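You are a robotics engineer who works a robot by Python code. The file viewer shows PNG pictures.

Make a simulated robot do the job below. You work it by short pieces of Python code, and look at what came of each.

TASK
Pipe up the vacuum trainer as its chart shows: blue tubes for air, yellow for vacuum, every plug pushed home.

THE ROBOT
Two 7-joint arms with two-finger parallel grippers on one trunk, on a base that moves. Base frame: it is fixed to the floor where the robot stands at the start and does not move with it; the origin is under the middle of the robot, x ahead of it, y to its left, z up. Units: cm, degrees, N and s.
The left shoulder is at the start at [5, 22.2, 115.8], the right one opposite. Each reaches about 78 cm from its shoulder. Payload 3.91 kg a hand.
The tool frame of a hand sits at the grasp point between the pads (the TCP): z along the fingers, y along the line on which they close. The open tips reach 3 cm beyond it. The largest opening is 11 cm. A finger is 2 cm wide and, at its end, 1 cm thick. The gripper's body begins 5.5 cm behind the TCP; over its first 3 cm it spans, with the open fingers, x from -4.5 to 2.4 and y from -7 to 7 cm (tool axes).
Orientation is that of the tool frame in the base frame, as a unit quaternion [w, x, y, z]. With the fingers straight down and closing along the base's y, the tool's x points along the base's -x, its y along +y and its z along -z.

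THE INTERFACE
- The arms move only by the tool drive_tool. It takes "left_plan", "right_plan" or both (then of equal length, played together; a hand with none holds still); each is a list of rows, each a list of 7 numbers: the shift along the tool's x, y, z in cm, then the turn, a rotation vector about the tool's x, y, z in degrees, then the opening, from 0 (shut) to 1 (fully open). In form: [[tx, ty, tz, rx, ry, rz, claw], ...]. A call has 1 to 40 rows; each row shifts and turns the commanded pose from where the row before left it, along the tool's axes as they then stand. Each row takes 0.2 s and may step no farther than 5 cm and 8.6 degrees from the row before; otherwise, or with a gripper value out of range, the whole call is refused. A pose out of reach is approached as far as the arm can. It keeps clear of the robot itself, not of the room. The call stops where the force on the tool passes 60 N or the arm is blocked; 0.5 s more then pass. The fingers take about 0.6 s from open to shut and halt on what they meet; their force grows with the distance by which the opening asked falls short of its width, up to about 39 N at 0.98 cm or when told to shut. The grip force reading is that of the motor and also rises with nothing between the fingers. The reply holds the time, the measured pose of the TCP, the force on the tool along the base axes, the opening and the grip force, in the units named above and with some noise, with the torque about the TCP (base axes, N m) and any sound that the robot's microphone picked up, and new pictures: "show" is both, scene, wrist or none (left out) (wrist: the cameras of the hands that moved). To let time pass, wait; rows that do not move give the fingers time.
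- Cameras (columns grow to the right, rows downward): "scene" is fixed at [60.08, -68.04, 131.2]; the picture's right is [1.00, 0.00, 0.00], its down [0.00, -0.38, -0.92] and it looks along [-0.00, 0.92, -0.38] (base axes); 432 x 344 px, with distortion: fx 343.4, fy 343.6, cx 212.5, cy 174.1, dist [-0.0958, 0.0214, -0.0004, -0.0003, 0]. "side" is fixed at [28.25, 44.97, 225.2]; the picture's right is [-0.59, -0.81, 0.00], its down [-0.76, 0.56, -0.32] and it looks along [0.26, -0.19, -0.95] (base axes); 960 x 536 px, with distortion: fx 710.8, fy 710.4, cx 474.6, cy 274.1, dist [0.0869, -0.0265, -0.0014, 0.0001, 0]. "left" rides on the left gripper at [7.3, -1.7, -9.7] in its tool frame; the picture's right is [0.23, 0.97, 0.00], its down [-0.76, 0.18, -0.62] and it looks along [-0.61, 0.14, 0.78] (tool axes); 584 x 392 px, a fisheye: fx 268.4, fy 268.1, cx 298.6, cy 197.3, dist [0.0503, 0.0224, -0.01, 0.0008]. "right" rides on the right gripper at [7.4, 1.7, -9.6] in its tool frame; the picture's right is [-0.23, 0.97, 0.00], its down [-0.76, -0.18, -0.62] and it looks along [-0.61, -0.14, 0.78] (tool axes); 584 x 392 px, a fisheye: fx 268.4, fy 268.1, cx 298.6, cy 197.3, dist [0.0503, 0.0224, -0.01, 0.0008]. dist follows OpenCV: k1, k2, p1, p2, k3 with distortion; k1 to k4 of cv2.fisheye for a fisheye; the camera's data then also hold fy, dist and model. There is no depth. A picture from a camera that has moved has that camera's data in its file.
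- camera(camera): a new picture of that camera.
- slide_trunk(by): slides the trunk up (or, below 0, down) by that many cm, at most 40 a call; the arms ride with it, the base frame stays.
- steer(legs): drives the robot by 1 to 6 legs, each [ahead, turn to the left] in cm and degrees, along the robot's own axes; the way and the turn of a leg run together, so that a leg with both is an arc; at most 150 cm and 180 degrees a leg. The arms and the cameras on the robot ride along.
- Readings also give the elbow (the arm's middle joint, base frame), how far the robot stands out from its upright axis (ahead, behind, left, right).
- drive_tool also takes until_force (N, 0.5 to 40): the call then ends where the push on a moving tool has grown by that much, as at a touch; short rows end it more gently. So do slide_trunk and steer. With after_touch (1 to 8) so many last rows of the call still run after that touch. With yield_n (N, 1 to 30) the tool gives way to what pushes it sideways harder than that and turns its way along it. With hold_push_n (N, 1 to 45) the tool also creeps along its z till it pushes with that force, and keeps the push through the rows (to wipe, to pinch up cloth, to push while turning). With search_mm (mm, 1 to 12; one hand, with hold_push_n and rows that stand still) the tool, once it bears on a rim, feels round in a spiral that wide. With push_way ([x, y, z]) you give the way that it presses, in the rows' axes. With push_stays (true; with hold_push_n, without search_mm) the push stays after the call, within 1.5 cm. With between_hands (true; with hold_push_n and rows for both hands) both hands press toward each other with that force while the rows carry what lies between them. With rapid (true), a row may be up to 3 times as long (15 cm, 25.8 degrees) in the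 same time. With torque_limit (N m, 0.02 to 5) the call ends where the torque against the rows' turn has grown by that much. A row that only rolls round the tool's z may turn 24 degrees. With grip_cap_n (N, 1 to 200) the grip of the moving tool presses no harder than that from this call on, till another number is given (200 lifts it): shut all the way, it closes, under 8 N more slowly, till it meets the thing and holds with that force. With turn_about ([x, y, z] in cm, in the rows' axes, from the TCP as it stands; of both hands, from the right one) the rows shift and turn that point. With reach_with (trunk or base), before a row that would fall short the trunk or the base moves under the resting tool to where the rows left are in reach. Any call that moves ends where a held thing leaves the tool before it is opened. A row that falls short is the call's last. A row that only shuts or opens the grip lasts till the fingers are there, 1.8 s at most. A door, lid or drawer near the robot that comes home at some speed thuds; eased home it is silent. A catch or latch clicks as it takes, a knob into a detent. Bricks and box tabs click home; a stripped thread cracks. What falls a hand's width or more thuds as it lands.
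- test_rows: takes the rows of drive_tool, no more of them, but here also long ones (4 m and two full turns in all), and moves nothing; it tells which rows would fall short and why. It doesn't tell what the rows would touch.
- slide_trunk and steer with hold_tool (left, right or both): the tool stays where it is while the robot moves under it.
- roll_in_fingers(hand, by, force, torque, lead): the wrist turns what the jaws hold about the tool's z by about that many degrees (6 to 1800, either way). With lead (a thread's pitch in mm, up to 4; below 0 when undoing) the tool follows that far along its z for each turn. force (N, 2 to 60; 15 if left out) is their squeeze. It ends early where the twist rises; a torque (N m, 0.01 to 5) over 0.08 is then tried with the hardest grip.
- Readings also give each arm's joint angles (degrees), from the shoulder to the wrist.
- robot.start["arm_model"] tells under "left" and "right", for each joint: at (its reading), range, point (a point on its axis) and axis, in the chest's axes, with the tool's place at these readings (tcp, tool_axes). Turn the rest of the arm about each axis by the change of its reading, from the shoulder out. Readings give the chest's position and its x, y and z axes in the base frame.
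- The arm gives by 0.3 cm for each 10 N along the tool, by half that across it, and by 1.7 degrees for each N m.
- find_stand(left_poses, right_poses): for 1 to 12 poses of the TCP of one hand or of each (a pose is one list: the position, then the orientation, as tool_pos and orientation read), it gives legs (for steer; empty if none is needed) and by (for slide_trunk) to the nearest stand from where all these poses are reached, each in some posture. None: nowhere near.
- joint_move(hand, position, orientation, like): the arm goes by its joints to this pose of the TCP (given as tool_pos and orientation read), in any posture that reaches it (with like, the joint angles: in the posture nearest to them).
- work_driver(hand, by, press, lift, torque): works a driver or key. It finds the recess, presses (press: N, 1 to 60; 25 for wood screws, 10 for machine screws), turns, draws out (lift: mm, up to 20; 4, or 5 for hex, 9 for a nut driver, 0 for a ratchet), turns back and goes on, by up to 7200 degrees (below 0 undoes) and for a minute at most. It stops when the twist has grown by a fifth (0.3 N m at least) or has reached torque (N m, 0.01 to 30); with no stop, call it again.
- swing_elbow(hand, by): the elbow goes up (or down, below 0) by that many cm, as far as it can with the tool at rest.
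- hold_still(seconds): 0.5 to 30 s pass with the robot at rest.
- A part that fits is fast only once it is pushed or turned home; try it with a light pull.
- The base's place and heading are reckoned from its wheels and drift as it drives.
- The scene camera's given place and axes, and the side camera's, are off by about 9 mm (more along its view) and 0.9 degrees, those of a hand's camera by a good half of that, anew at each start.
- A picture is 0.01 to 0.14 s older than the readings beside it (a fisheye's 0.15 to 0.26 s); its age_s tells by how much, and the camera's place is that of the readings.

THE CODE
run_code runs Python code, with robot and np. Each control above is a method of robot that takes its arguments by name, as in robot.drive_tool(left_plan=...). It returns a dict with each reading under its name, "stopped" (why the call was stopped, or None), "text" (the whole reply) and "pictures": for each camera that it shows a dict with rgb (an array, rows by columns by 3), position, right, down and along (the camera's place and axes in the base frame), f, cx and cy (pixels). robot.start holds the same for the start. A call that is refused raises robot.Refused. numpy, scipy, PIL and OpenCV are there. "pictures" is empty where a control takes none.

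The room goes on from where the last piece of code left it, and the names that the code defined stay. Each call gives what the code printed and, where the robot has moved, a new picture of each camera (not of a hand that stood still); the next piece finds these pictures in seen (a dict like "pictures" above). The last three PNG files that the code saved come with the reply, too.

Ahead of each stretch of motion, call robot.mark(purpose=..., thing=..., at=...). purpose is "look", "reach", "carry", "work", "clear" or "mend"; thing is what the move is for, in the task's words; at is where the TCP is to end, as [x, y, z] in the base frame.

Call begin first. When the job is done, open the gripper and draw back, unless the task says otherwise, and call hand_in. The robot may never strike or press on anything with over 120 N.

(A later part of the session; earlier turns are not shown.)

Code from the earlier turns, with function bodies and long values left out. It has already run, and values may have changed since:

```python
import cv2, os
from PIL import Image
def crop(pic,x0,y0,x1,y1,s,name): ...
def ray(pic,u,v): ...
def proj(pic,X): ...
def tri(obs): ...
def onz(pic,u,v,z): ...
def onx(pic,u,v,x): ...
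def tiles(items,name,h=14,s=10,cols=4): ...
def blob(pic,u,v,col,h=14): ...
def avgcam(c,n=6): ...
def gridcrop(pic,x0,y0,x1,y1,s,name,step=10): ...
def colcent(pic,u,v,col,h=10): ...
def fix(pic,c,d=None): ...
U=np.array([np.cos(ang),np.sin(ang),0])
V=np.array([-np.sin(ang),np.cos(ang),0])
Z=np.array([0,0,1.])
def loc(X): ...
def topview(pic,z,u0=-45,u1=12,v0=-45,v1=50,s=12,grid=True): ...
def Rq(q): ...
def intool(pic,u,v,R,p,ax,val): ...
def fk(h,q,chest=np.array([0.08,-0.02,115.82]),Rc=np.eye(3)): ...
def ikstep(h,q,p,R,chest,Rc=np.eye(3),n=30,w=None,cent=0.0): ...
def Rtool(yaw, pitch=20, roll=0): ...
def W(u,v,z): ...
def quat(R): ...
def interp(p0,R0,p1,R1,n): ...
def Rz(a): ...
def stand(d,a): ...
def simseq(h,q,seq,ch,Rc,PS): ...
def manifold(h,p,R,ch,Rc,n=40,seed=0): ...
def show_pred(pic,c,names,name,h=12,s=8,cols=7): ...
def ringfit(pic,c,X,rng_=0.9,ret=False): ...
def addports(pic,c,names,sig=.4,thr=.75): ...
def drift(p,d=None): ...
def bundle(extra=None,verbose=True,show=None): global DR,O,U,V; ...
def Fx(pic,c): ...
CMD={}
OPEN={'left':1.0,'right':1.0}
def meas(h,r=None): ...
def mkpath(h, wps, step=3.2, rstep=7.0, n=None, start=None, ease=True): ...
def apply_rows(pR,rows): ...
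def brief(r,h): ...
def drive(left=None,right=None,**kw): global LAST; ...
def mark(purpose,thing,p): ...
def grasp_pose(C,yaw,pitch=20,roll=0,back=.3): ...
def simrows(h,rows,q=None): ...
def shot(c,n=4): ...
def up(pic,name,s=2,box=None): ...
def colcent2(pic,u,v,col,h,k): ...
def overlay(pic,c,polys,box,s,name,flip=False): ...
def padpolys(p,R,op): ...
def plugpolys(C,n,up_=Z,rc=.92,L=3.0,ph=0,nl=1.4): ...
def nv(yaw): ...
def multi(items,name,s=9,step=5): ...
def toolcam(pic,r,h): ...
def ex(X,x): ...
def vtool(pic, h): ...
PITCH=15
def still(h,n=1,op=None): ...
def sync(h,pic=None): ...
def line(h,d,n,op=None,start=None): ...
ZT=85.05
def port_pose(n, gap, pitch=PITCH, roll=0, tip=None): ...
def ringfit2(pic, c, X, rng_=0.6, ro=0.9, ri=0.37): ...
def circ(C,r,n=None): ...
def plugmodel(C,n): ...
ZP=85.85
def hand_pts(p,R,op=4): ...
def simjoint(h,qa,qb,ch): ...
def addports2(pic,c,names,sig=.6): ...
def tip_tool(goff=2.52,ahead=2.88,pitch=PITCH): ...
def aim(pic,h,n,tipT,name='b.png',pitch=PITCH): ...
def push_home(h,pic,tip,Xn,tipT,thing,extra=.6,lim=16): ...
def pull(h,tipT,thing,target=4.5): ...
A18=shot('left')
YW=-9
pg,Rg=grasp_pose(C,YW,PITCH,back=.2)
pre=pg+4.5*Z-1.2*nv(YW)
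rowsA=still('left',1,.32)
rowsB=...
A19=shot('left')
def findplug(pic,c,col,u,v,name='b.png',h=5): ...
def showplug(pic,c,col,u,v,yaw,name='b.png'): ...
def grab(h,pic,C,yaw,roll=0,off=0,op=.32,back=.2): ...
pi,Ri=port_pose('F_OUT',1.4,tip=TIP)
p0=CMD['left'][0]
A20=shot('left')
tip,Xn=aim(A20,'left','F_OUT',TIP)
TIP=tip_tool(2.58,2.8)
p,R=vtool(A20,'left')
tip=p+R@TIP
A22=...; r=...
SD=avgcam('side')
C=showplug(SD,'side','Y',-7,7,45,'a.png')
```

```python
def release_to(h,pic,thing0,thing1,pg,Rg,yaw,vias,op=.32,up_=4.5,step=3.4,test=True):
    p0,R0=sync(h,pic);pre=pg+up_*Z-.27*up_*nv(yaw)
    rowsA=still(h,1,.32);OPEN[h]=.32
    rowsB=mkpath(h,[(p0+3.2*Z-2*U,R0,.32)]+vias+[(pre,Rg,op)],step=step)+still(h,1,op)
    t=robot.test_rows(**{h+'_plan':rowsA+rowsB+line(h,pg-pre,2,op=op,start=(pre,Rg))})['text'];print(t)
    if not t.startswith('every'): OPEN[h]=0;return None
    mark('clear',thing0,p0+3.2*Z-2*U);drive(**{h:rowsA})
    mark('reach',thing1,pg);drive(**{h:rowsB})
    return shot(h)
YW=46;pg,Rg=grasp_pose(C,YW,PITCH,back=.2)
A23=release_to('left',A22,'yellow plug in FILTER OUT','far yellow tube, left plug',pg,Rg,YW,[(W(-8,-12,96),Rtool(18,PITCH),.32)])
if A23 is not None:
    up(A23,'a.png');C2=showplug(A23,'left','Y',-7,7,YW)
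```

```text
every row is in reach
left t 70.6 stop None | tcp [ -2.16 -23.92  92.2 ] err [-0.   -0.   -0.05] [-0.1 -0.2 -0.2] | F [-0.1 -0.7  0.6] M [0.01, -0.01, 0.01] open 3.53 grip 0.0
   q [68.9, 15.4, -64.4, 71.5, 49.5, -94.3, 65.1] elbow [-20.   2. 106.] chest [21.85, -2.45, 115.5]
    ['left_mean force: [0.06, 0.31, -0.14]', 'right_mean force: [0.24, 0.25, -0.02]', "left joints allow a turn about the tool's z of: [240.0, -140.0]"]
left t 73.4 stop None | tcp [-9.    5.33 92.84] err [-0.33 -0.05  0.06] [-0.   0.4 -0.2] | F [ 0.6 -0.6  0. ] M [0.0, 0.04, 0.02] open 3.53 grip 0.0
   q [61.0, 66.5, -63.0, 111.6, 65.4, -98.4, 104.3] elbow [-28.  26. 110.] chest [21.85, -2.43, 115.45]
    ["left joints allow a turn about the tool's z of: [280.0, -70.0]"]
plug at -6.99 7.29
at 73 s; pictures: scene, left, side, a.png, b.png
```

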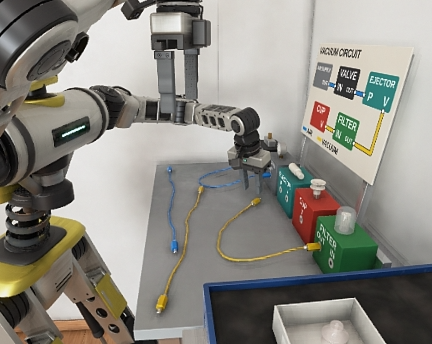

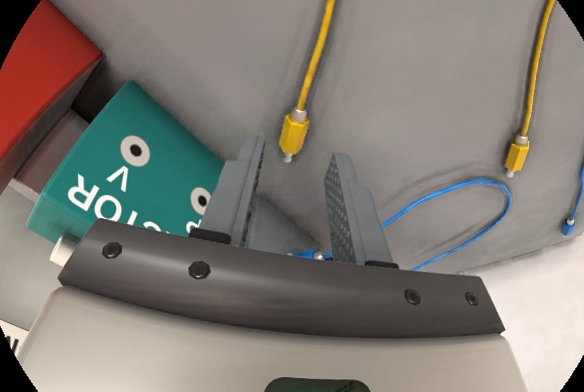

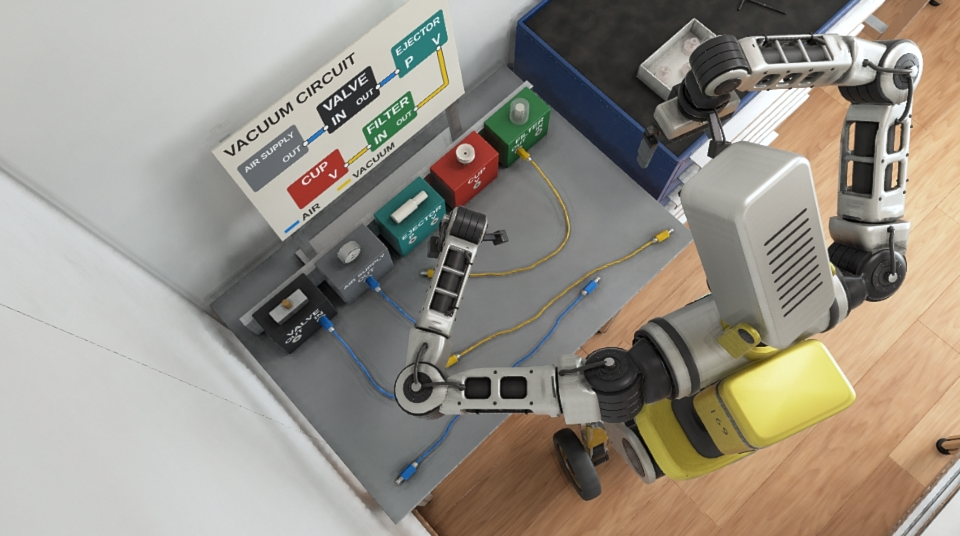

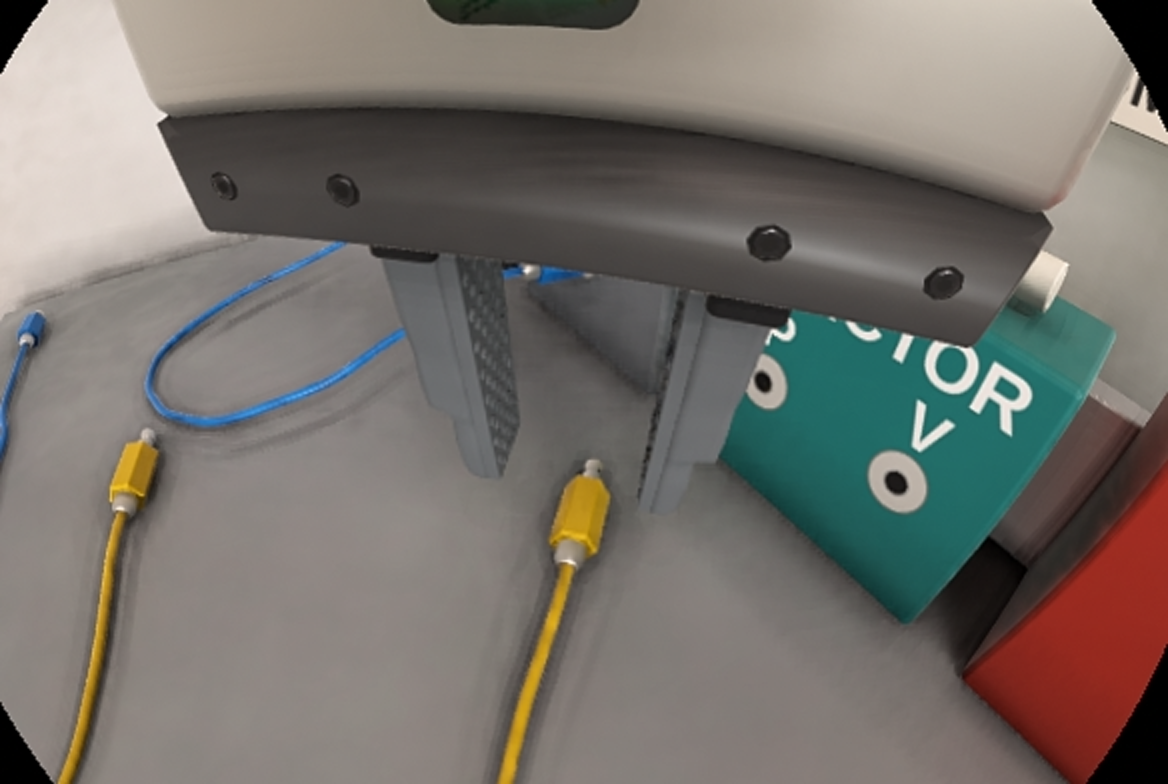

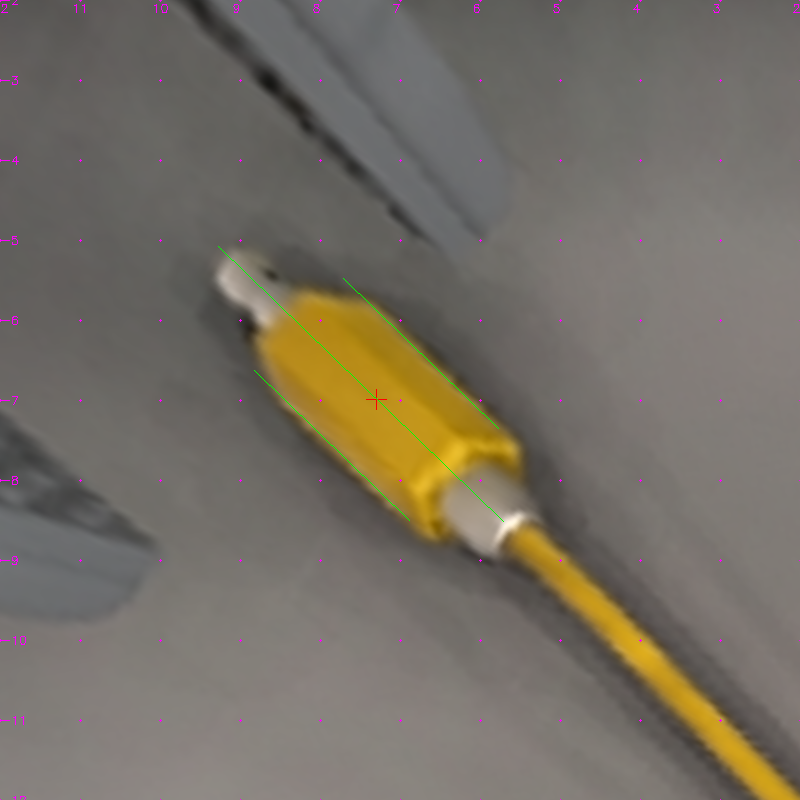

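```python
C=C2-.42*nv(YW);print(loc(C))
TIP=grab('left',A23,C,YW,back=.15)
pi,Ri=port_pose('E_V',1.4,tip=TIP)
mark('carry','far yellow tube, left plug to EJECTOR V',pi)
p0=CMD['left'][0]
r=drive(left=mkpath('left',[(p0+2.6*Z+.6*U-2.2*V,Rtool(28,PITCH),0),(pi,Ri,0)],step=2.0)+still('left',1,0))
A24=shot('left');tip,Xn=aim(A24,'left','E_V',TIP);up(A24,'a.png')
```

```text
[-7.285  6.989 85.85 ]
left t 74.6 stop None | tcp [-7.74  6.45 88.78] err [ 0.1   0.04 -0.1 ] [ 0.1  0.2 -0.2] | F [ 0.5  0.  -0.3] M [-0.02, 0.01, 0.0] open 3.53 grip 0.0
   q [56.5, 66.0, -64.9, 107.2, 61.1, -91.6, 102.3] elbow [-29.  26. 108.] chest [21.86, -2.44, 115.45]
    ["left joints allow a turn about the tool's z of: [280.0, -70.0]"]
left t 76.0 stop stopped in row 4 (left hand): the force on the tool changed by as much as was asked; the commanded pose now lies on the row's line, as far along as the tool got | tcp [-7.82  6.43 88.23] err [0.03 0.02 0.4 ] [-0.   0.1 -0.2] | F [-0.1 -0.2  0.9] M [-0.06, -0.02, -0.02] open 3.53 grip 0.1
   q [55.8, 65.9, -65.1, 107.1, 60.6, -90.8, 102.6] elbow [-29.  26. 108.] chest [21.85, -2.45, 115.44]
    ["left joints allow a turn about the tool's z of: [280.0, -70.0]", "stopped in row 4 (left hand): the force on the tool changed by as much as was asked; the commanded pose now lies on the row's line, as far along as the tool got"]
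lowest 84.95 dev [ 0.18 -0.03  0.12]
left t 76.7 stop None | tcp [-7.82  6.43 88.23] err [0.1  0.13 0.06] [-0.2  0.  -0.1] | F [ 0.5  0.6 -1.2] M [0.05, 0.01, 0.0] open 1.57 grip 39.2
   q [55.8, 65.9, -65.1, 107.1, 60.6, -90.8, 102.6] elbow [-29.  26. 108.] chest [21.86, -2.45, 115.45]
    ["left joints allow a turn about the tool's z of: [280.0, -70.0]"]
tip in tool [-2.96  0.    3.2 ] nominal [-2.78  0.    3.27]
left t 78.9 stop None | tcp [-5.04  0.03 92.08] err [0.05 0.03 0.03] [ 0.3 -0.3  0.4] | F [-0.2  0.3  0.3] M [-0.02, -0.03, 0.0] open 1.56 grip 38.7
   q [62.0, 60.5, -64.0, 105.0, 64.2, -86.9, 59.1] elbow [-26.  24. 108.] chest [21.86, -2.44, 115.45]
    ["left joints allow a turn about the tool's z of: [230.0, -140.0]"]
tip [-1.38 -0.07 89.74] port seen [ 0.   -0.15 89.75] model [ 0.    0.   89.73] score 57
at 79 s; pictures: scene, left, side, c.png, b.png, a.png
```

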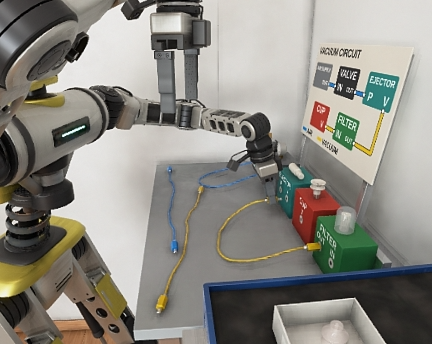

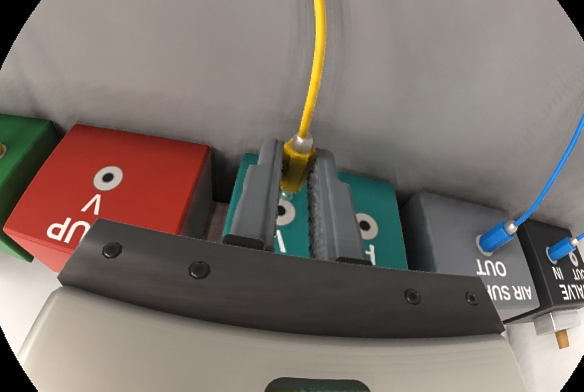

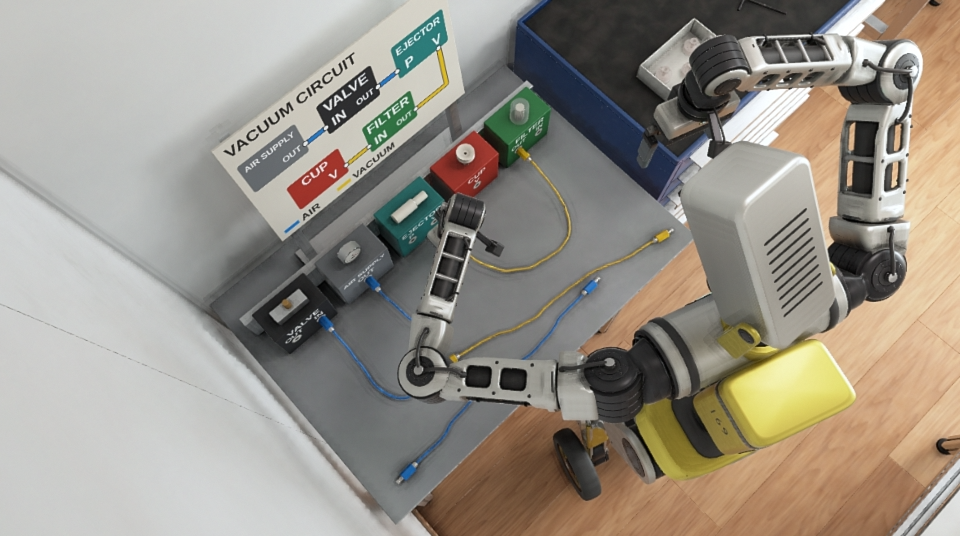

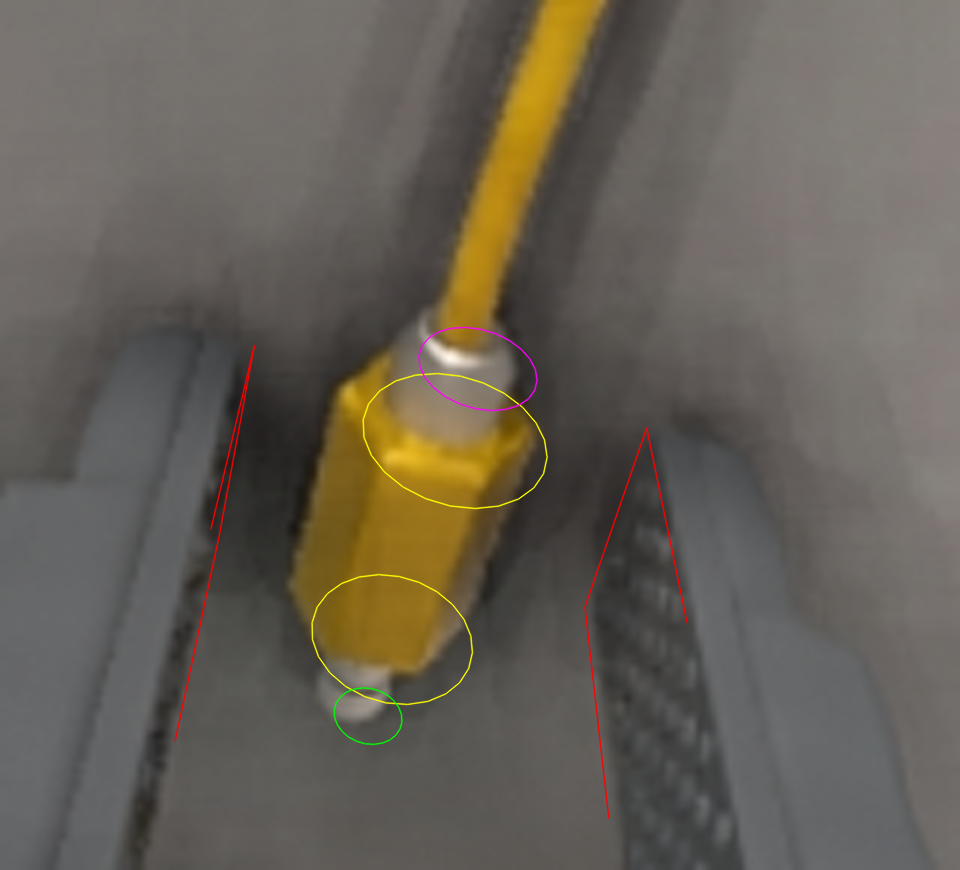

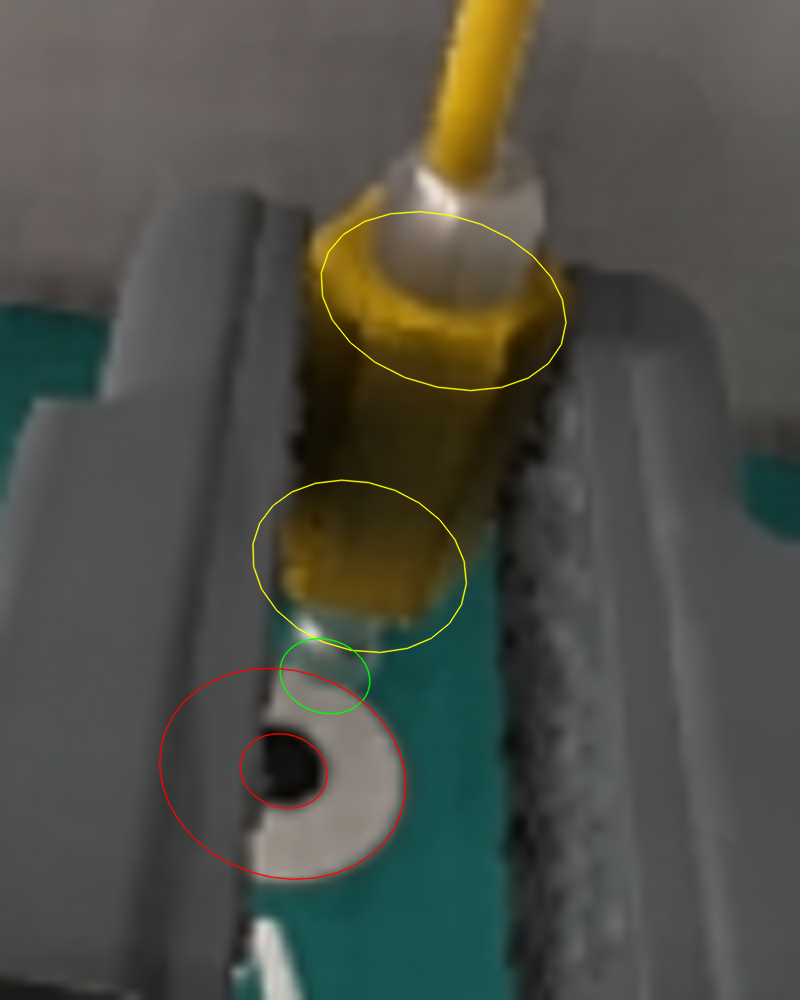

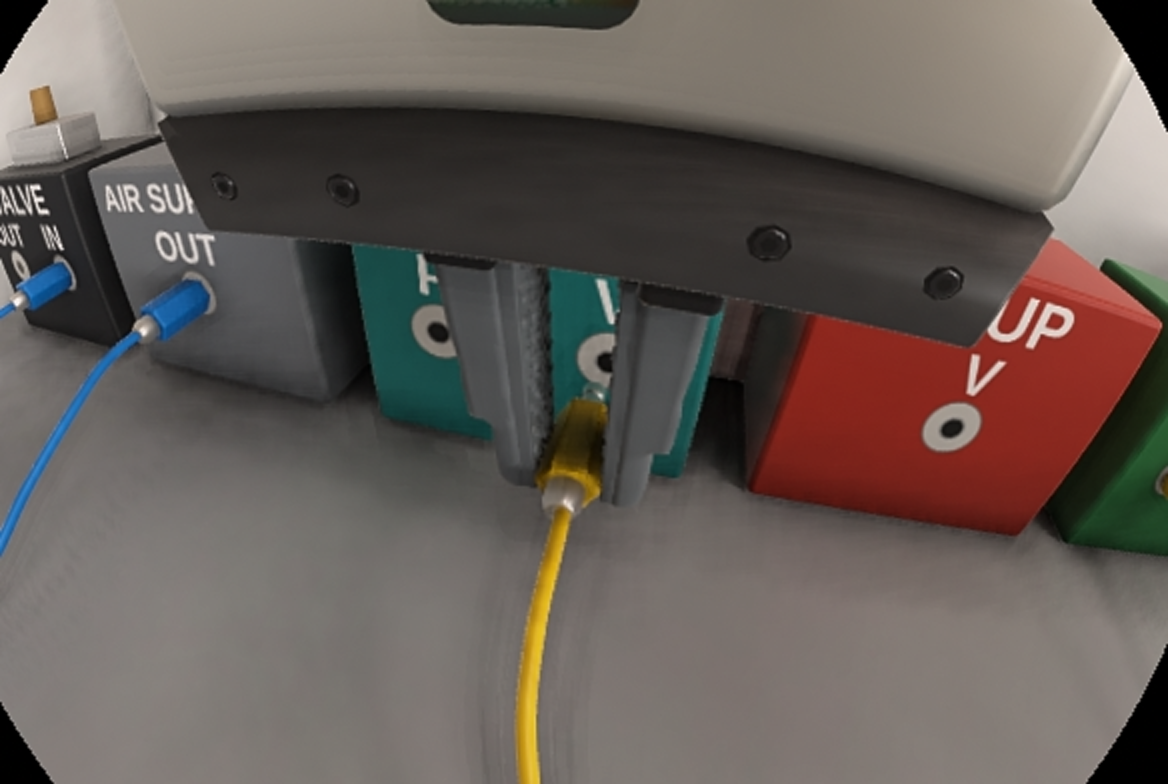

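```python
TIP=tip_tool(2.53,2.92);p,R=vtool(A24,'left');tip=p+R@TIP;print(loc(tip))
r,A25=push_home('left',A24,tip,Xn,TIP,'push the yellow plug into EJECTOR V',extra=.5)
if 'snap' in r['text']:
    r,A26=pull('left',TIP,'light pull on the yellow plug in EJECTOR V')
Image.fromarray(topview(Fx(A23,'left'),ZP,-30,-16,8,26,s=55)).save('a.png')
```

```text
[-1.494 -0.067 89.618]
left t 81.6 stop None | tcp [-2.07 -0.   92.17] err [-0.37  0.19 -0.01] [-0.1  0.8 -0.5] | F [-13.1   0.7  -1.5] M [-0.02, 0.31, -0.01] open 1.56 grip 38.7
   q [63.7, 56.8, -63.6, 96.7, 64.7, -87.2, 53.7] elbow [-25.  22. 108.] chest [21.61, -2.38, 115.37]
    ["left joints allow a turn about the tool's z of: [230.0, -120.0]", 'heard: snap']
tip [ 1.29 -0.05 89.73]
left t 82.4 stop None | tcp [-2.12  0.01 92.12] err [ 0.43  0.2  -0.06] [-0.2 -0.2 -0.4] | F [ 3.4 -0.5 -3.1] M [-0.04, 0.05, -0.09] open 1.56 grip 39.0
   q [63.2, 57.6, -63.5, 98.2, 64.0, -86.4, 54.6] elbow [-25.  22. 108.] chest [21.97, -2.38, 115.4]
    ['left_mean force: [4.3, -0.92, -3.25]', 'right_mean force: [0.04, 0.11, -0.18]', "left joints allow a turn about the tool's z of: [230.0, -120.0]"]
tip [ 1.32  0.   89.7 ] pull 4.2
at 82 s; pictures: scene, left, side, b.png, a.png
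```

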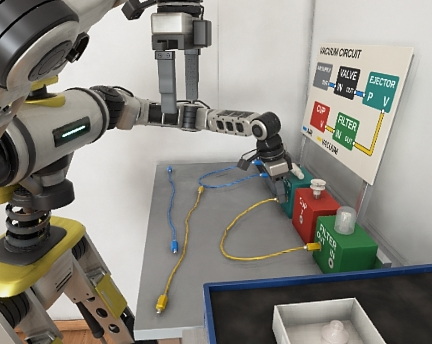

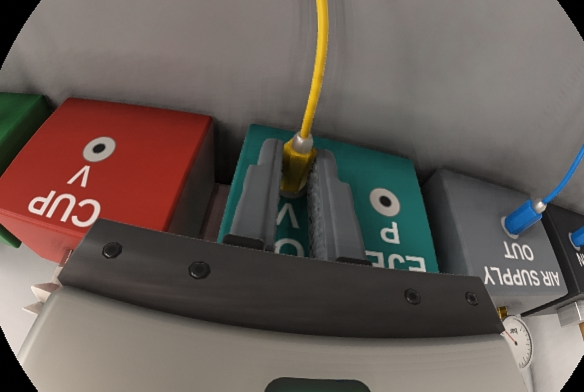

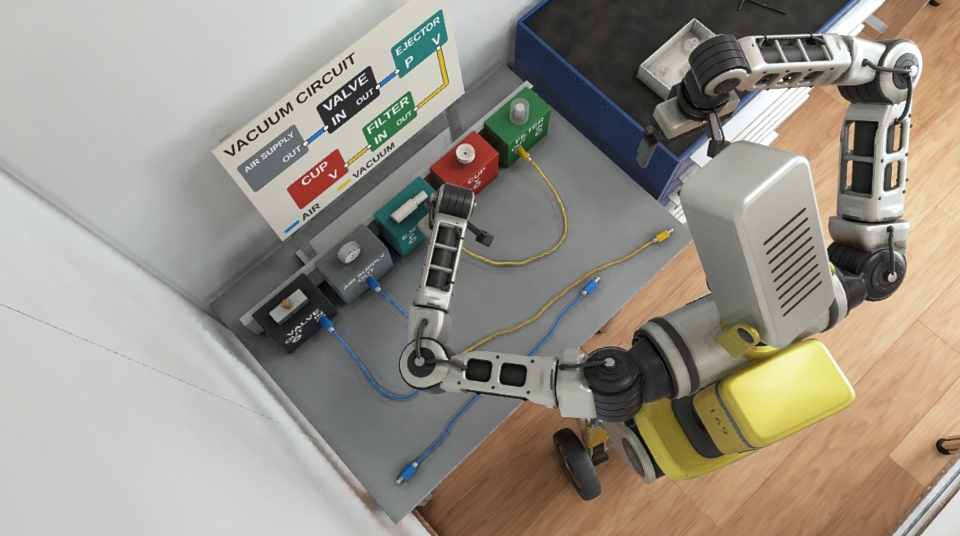

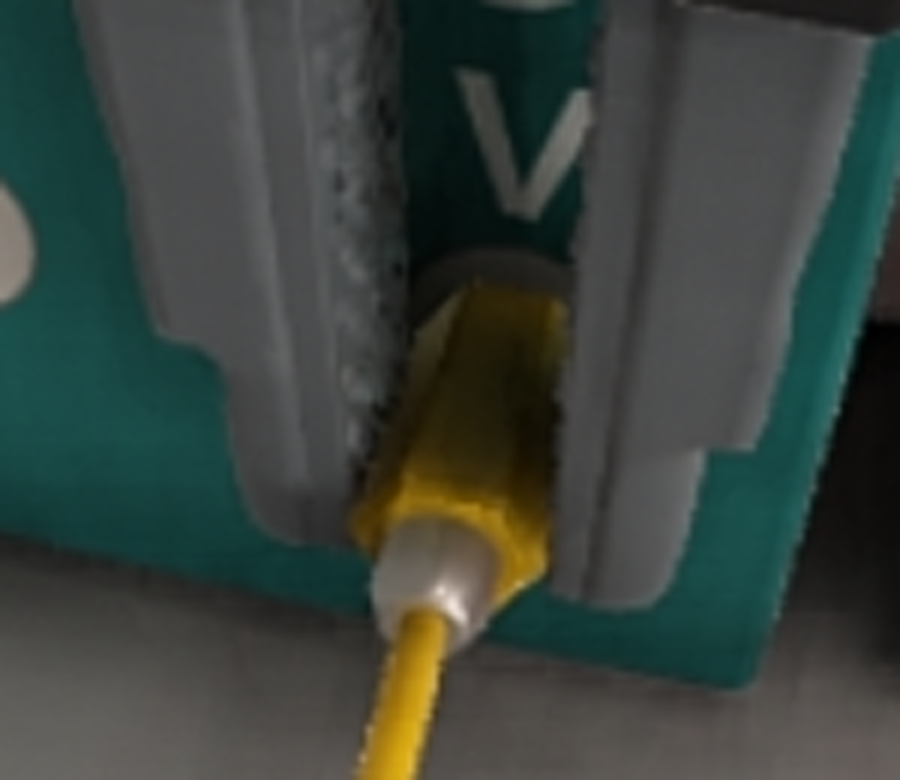

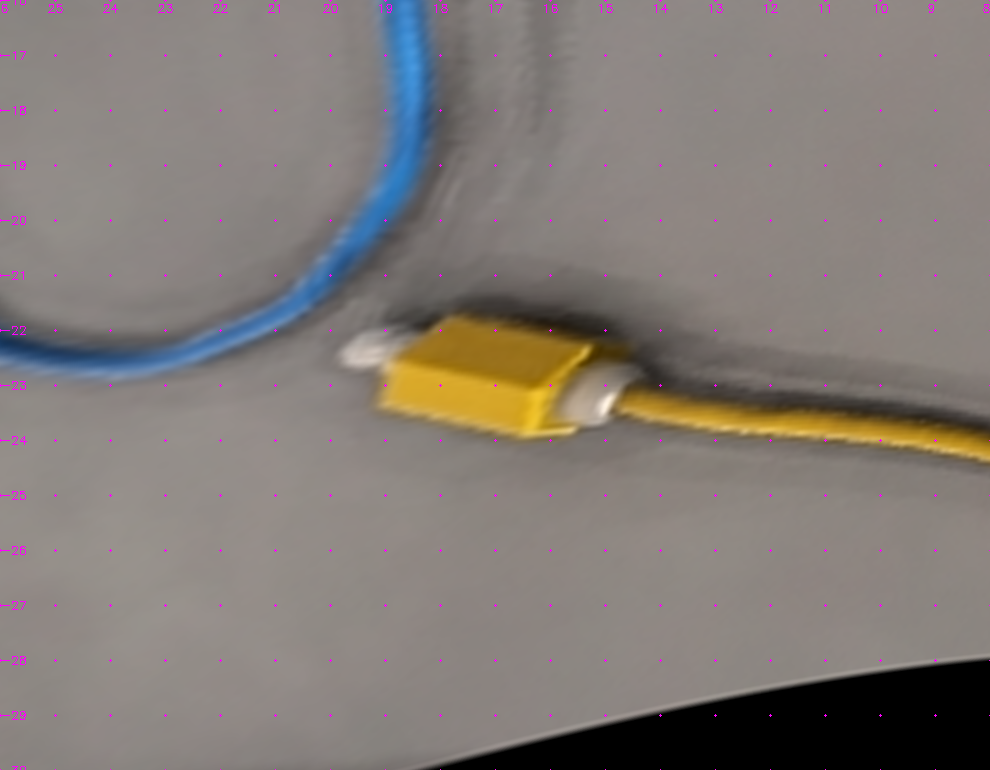

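```python
YW=78;C=W(-22.95,16.9,ZP);pg,Rg=grasp_pose(C,YW,PITCH,back=.15)
A27=release_to('left',A26,'yellow plug in EJECTOR V','near yellow tube, left plug',pg,Rg,YW,[(W(-14,8,96),Rtool(40,PITCH),.28)],op=.28)
if A27 is not None:
    up(A27,'a.png');C2=showplug(A27,'left','Y',-23,17,YW)
```

```text
every row is in reach
left t 83.8 stop None | tcp [-2.11  0.01 92.13] err [0.15 0.02 0.  ] [ 0.   0.  -0.1] | F [-0.1  0.1 -0.5] M [0.02, 0.0, 0.02] open 3.54 grip 0.1
   q [63.2, 57.5, -63.5, 97.9, 64.0, -86.5, 54.6] elbow [-26.  22. 108.] chest [21.79, -2.49, 115.43]
    ['left_mean force: [-0.18, -0.23, 0.06]', 'right_mean force: [0.02, 0.18, -0.07]', "left joints allow a turn about the tool's z of: [230.0, -120.0]"]
left t 87.2 stop None | tcp [-23.44  14.88  92.82] err [-0.07 -0.04  0.04] [ 0.  -0.2  0.1] | F [-0.  -0.1  0.2] M [-0.01, -0.01, -0.01] open 3.09 grip 0.1
   q [48.7, 99.6, -62.6, 138.1, 73.9, -87.4, 138.5] elbow [-41.  33. 118.] chest [21.78, -2.49, 115.43]
    ["left joints allow a turn about the tool's z of: [310.0, -30.0]"]
plug at -22.89 17.1
at 87 s; pictures: scene, left, side, a.png, b.png
```

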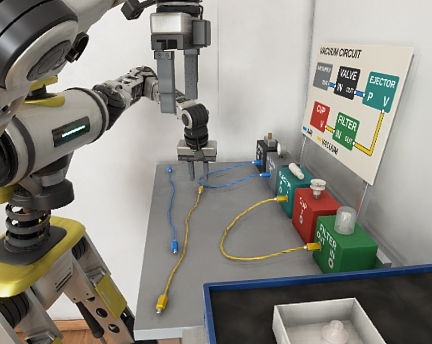

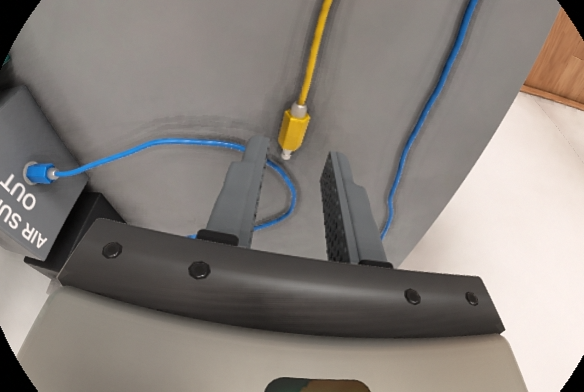

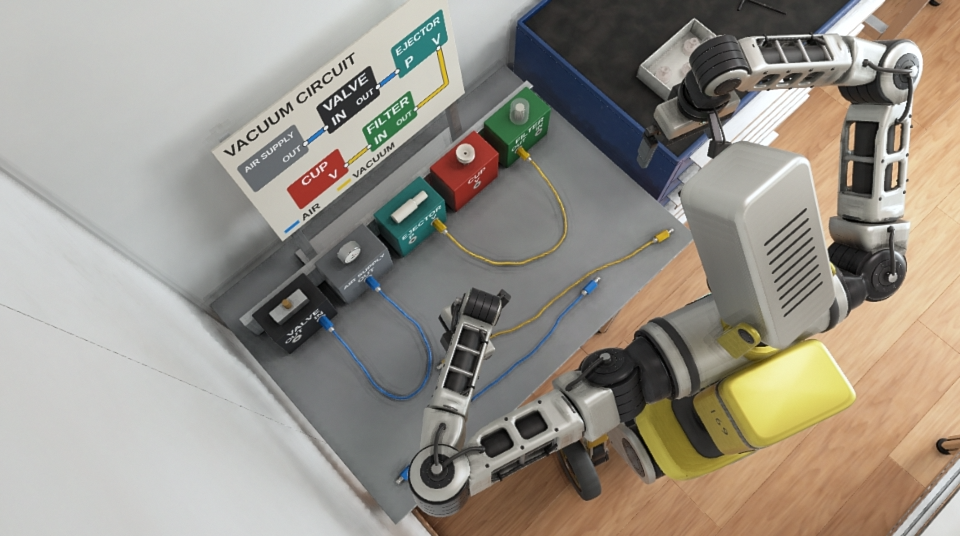

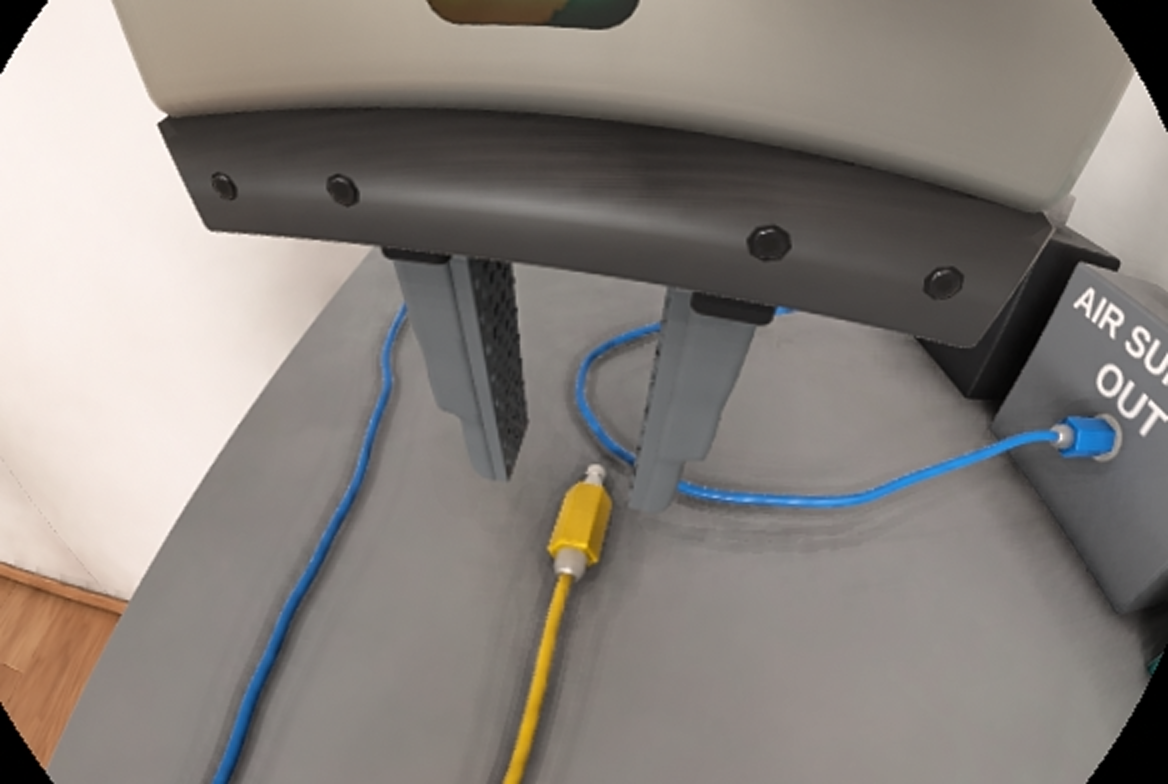

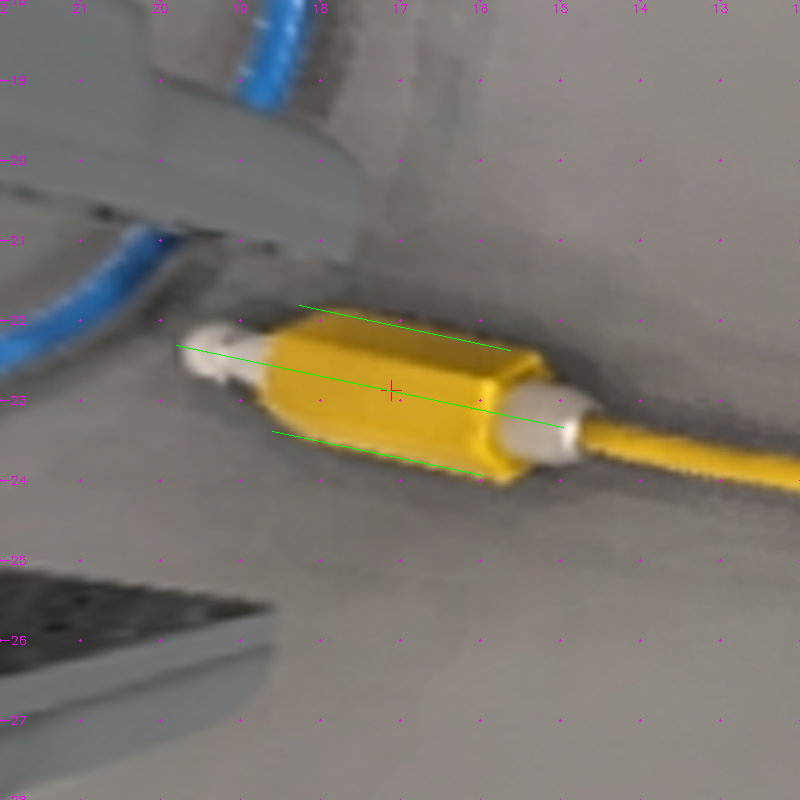

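```python
RR=shot('right');CR=showplug(RR,'right','Y',-34,-33,-102,'a.png')
SD=avgcam('side');CR2=showplug(SD,'side','Y',-34,-33,-102,'b.png')
sync('right',RR);print(loc(CMD['right'][0]))
YR=-102;pgR,RgR=grasp_pose(CR2,YR,PITCH,back=.15);preR=pgR+4.5*Z-1.2*nv(YR)
rowsR=mkpath('right',[(W(-31.5,-30.5,108),Rtool(-68,9),.6),(preR,RgR,.32)],step=3.4)+still('right',1,.32)
print(len(rowsR),robot.test_rows(right_plan=rowsR+line('right',pgR-preR,2,op=.32,start=(preR,RgR)))['text'])
simrows('right',rowsR)
```

```text
plug at -33.81 -33.19
plug at -33.76 -33.24
[-28.728 -29.348 124.525]
15 every row is in reach
2 [-30. -30. 120.] [ 127.   22.  -86.  100.  125. -102.   97.] [-43. -54. 133.] 0.0
5 [-31. -30. 113.] [127.  23. -94. 112. 120. -92. 122.] [-44. -55. 132.] 0.0
8 [-32. -31. 106.] [ 125.   21. -103.  121.  113.  -83.  148.] [-42. -54. 131.] 0.0
11 [-33. -31.  97.] [ 122.   12. -119.  123.  107.  -71.  172.] [-39. -50. 130.] 0.018
14 [-33. -31.  93.] [ 135.   -7. -138.  121.  123.  -45.  172.] [-40. -40. 135.] 0.001
at 87 s; pictures: scene, side, a.png, b.png
```

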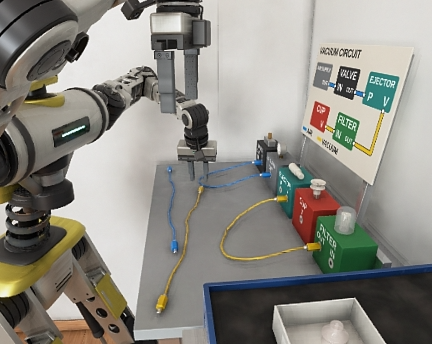

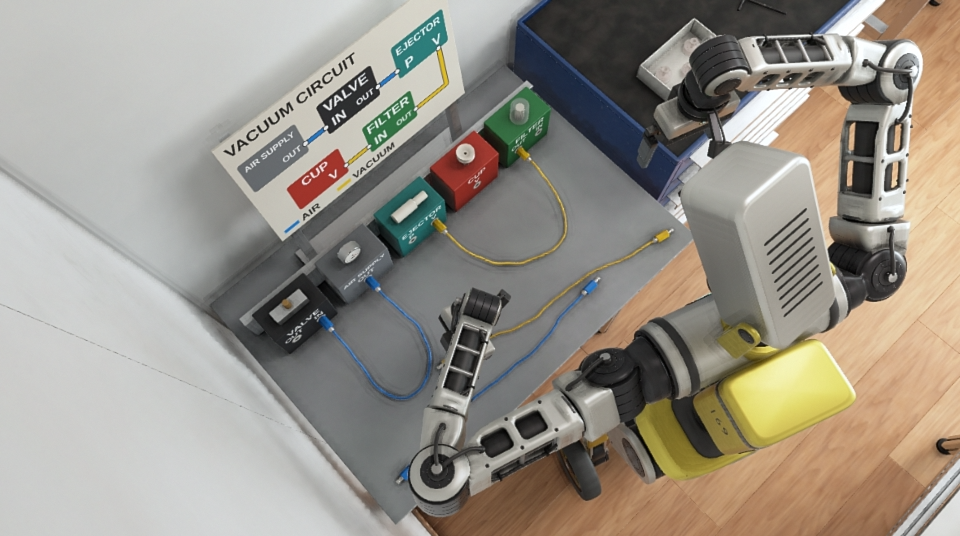

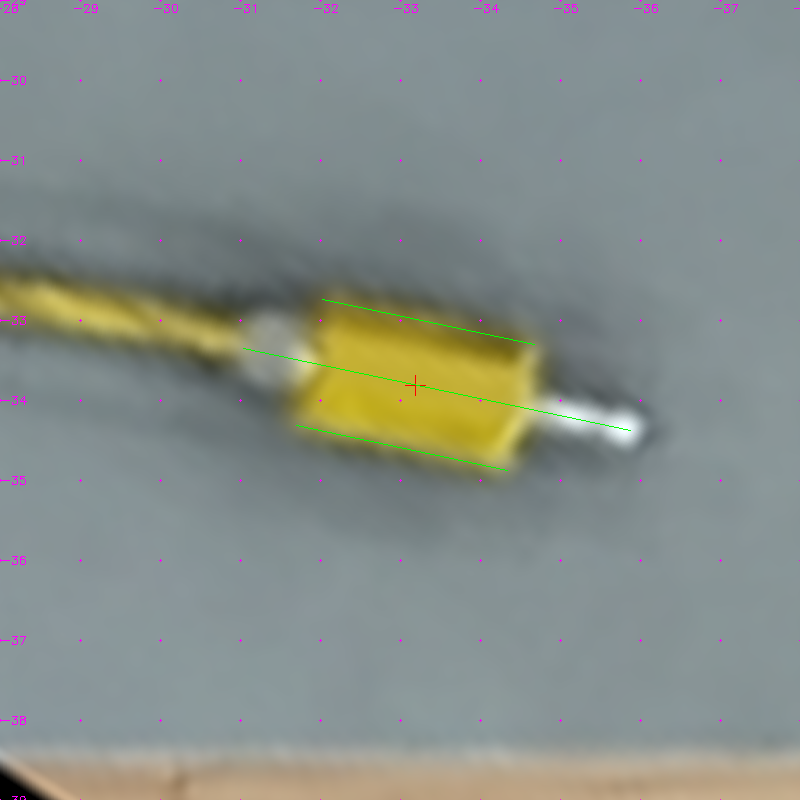

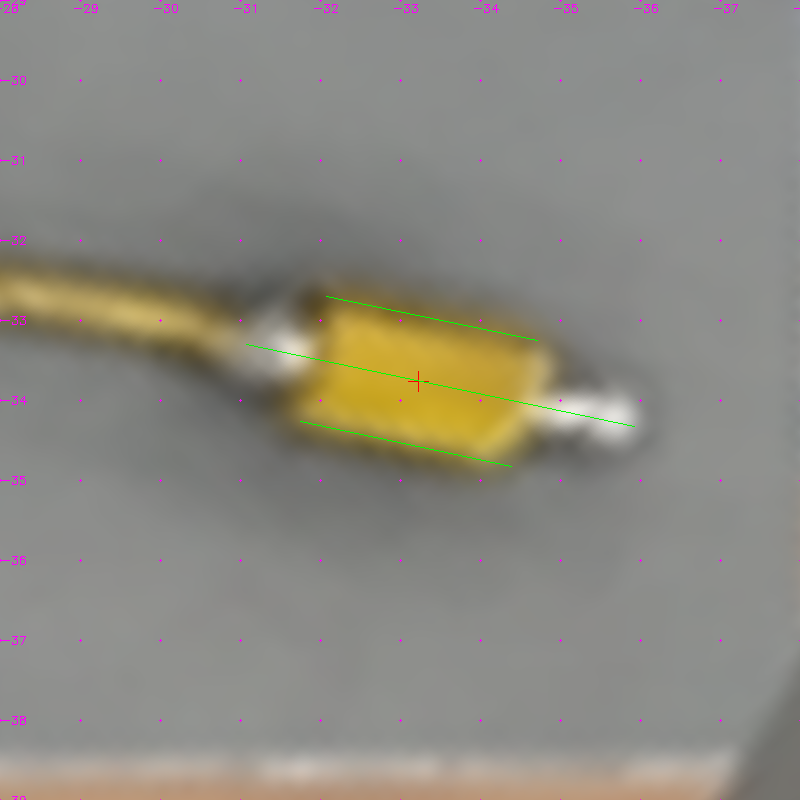

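```python
C=C2-.3*nv(YW);print(loc(C))
TIPL=grab('left',A27,C,YW,op=.28,back=.15)
YR=-99;pgR,RgR=grasp_pose(CR2,YR,PITCH,back=.15);preR=pgR+4.5*Z-1.2*nv(YR)
sync('right')
rowsR=mkpath('right',[(W(-31.5,-30.5,108),Rtool(-66,9),.6),(preR,RgR,.32)],step=3.4)+still('right',1,.32)
t=robot.test_rows(right_plan=rowsR+line('right',pgR-preR,2,op=.32,start=(preR,RgR)))['text'];print(t);assert t.startswith('every')
mark('reach','near yellow tube, right plug',pgR)
r=drive(right=rowsR)
B1=shot('right');up(B1,'a.png');C3=showplug(B1,'right','Y',-34,-33,-101)
```

```text
[-22.948  16.811  85.85 ]
left t 88.6 stop None | tcp [-22.97  16.19  88.92] err [0.14 0.16 0.04] [-0.  -0.  -0.5] | F [ 0.   0.2 -0.2] M [-0.02, -0.02, 0.02] open 3.09 grip 0.1
   q [44.2, 98.4, -67.4, 134.4, 67.2, -80.4, 137.9] elbow [-40.  33. 118.] chest [21.79, -2.49, 115.43]
    ["left joints allow a turn about the tool's z of: [310.0, -30.0]"]
left t 90.1 stop stopped in row 4 (left hand): the force on the tool changed by as much as was asked; the commanded pose now lies on the row's line, as far along as the tool got | tcp [-23.06  16.18  88.08] err [0.05 0.15 0.25] [ 0.1 -0.  -0.6] | F [-0.1  0.2  0.6] M [-0.01, -0.02, 0.0] open 3.09 grip 0.1
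   q [43.3, 97.9, -68.2, 134.0, 65.9, -79.5, 138.5] elbow [-40.  33. 118.] chest [21.78, -2.49, 115.42]
    ["left joints allow a turn about the tool's z of: [310.0, -30.0]", "stopped in row 4 (left hand): the force on the tool changed by as much as was asked; the commanded pose now lies on the row's line, as far along as the tool got"]
lowest 84.87 dev [ 0.   -0.03  0.26]
left t 90.8 stop None | tcp [-22.97  15.99  88.35] err [ 0.1  -0.09  0.27] [ 0.2 -0.1 -0.3] | F [0.3 0.7 0.2] M [0.01, -0.02, -0.01] open 1.58 grip 38.8
   q [43.4, 97.8, -68.0, 134.1, 66.0, -79.7, 138.6] elbow [-40.  33. 117.] chest [21.79, -2.48, 115.43]
    ["left joints allow a turn about the tool's z of: [310.0, -30.0]"]
tip in tool [-2.8   0.    3.06] nominal [-2.78  0.    3.27]
every row is in reach
right t 94.4 stop None | tcp [-33.43 -31.34  92.77] err [ 0.02 -0.08 -0.01] [-0.2  0.1 -0. ] | F [-0.1 -0.5  0.3] M [0.03, 0.02, 0.0] open 3.49 grip 0.0
   q [133.8, -4.6, -136.7, 122.1, 118.6, -47.5, 172.5] elbow [-40. -41. 135.] chest [21.79, -2.49, 115.4]
    ["right joints allow a turn about the tool's z of: [20.0, -350.0]"]
plug at -33.88 -33.25
at 94 s; pictures: scene, right, left, side, c.png, a.png, b.png
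```

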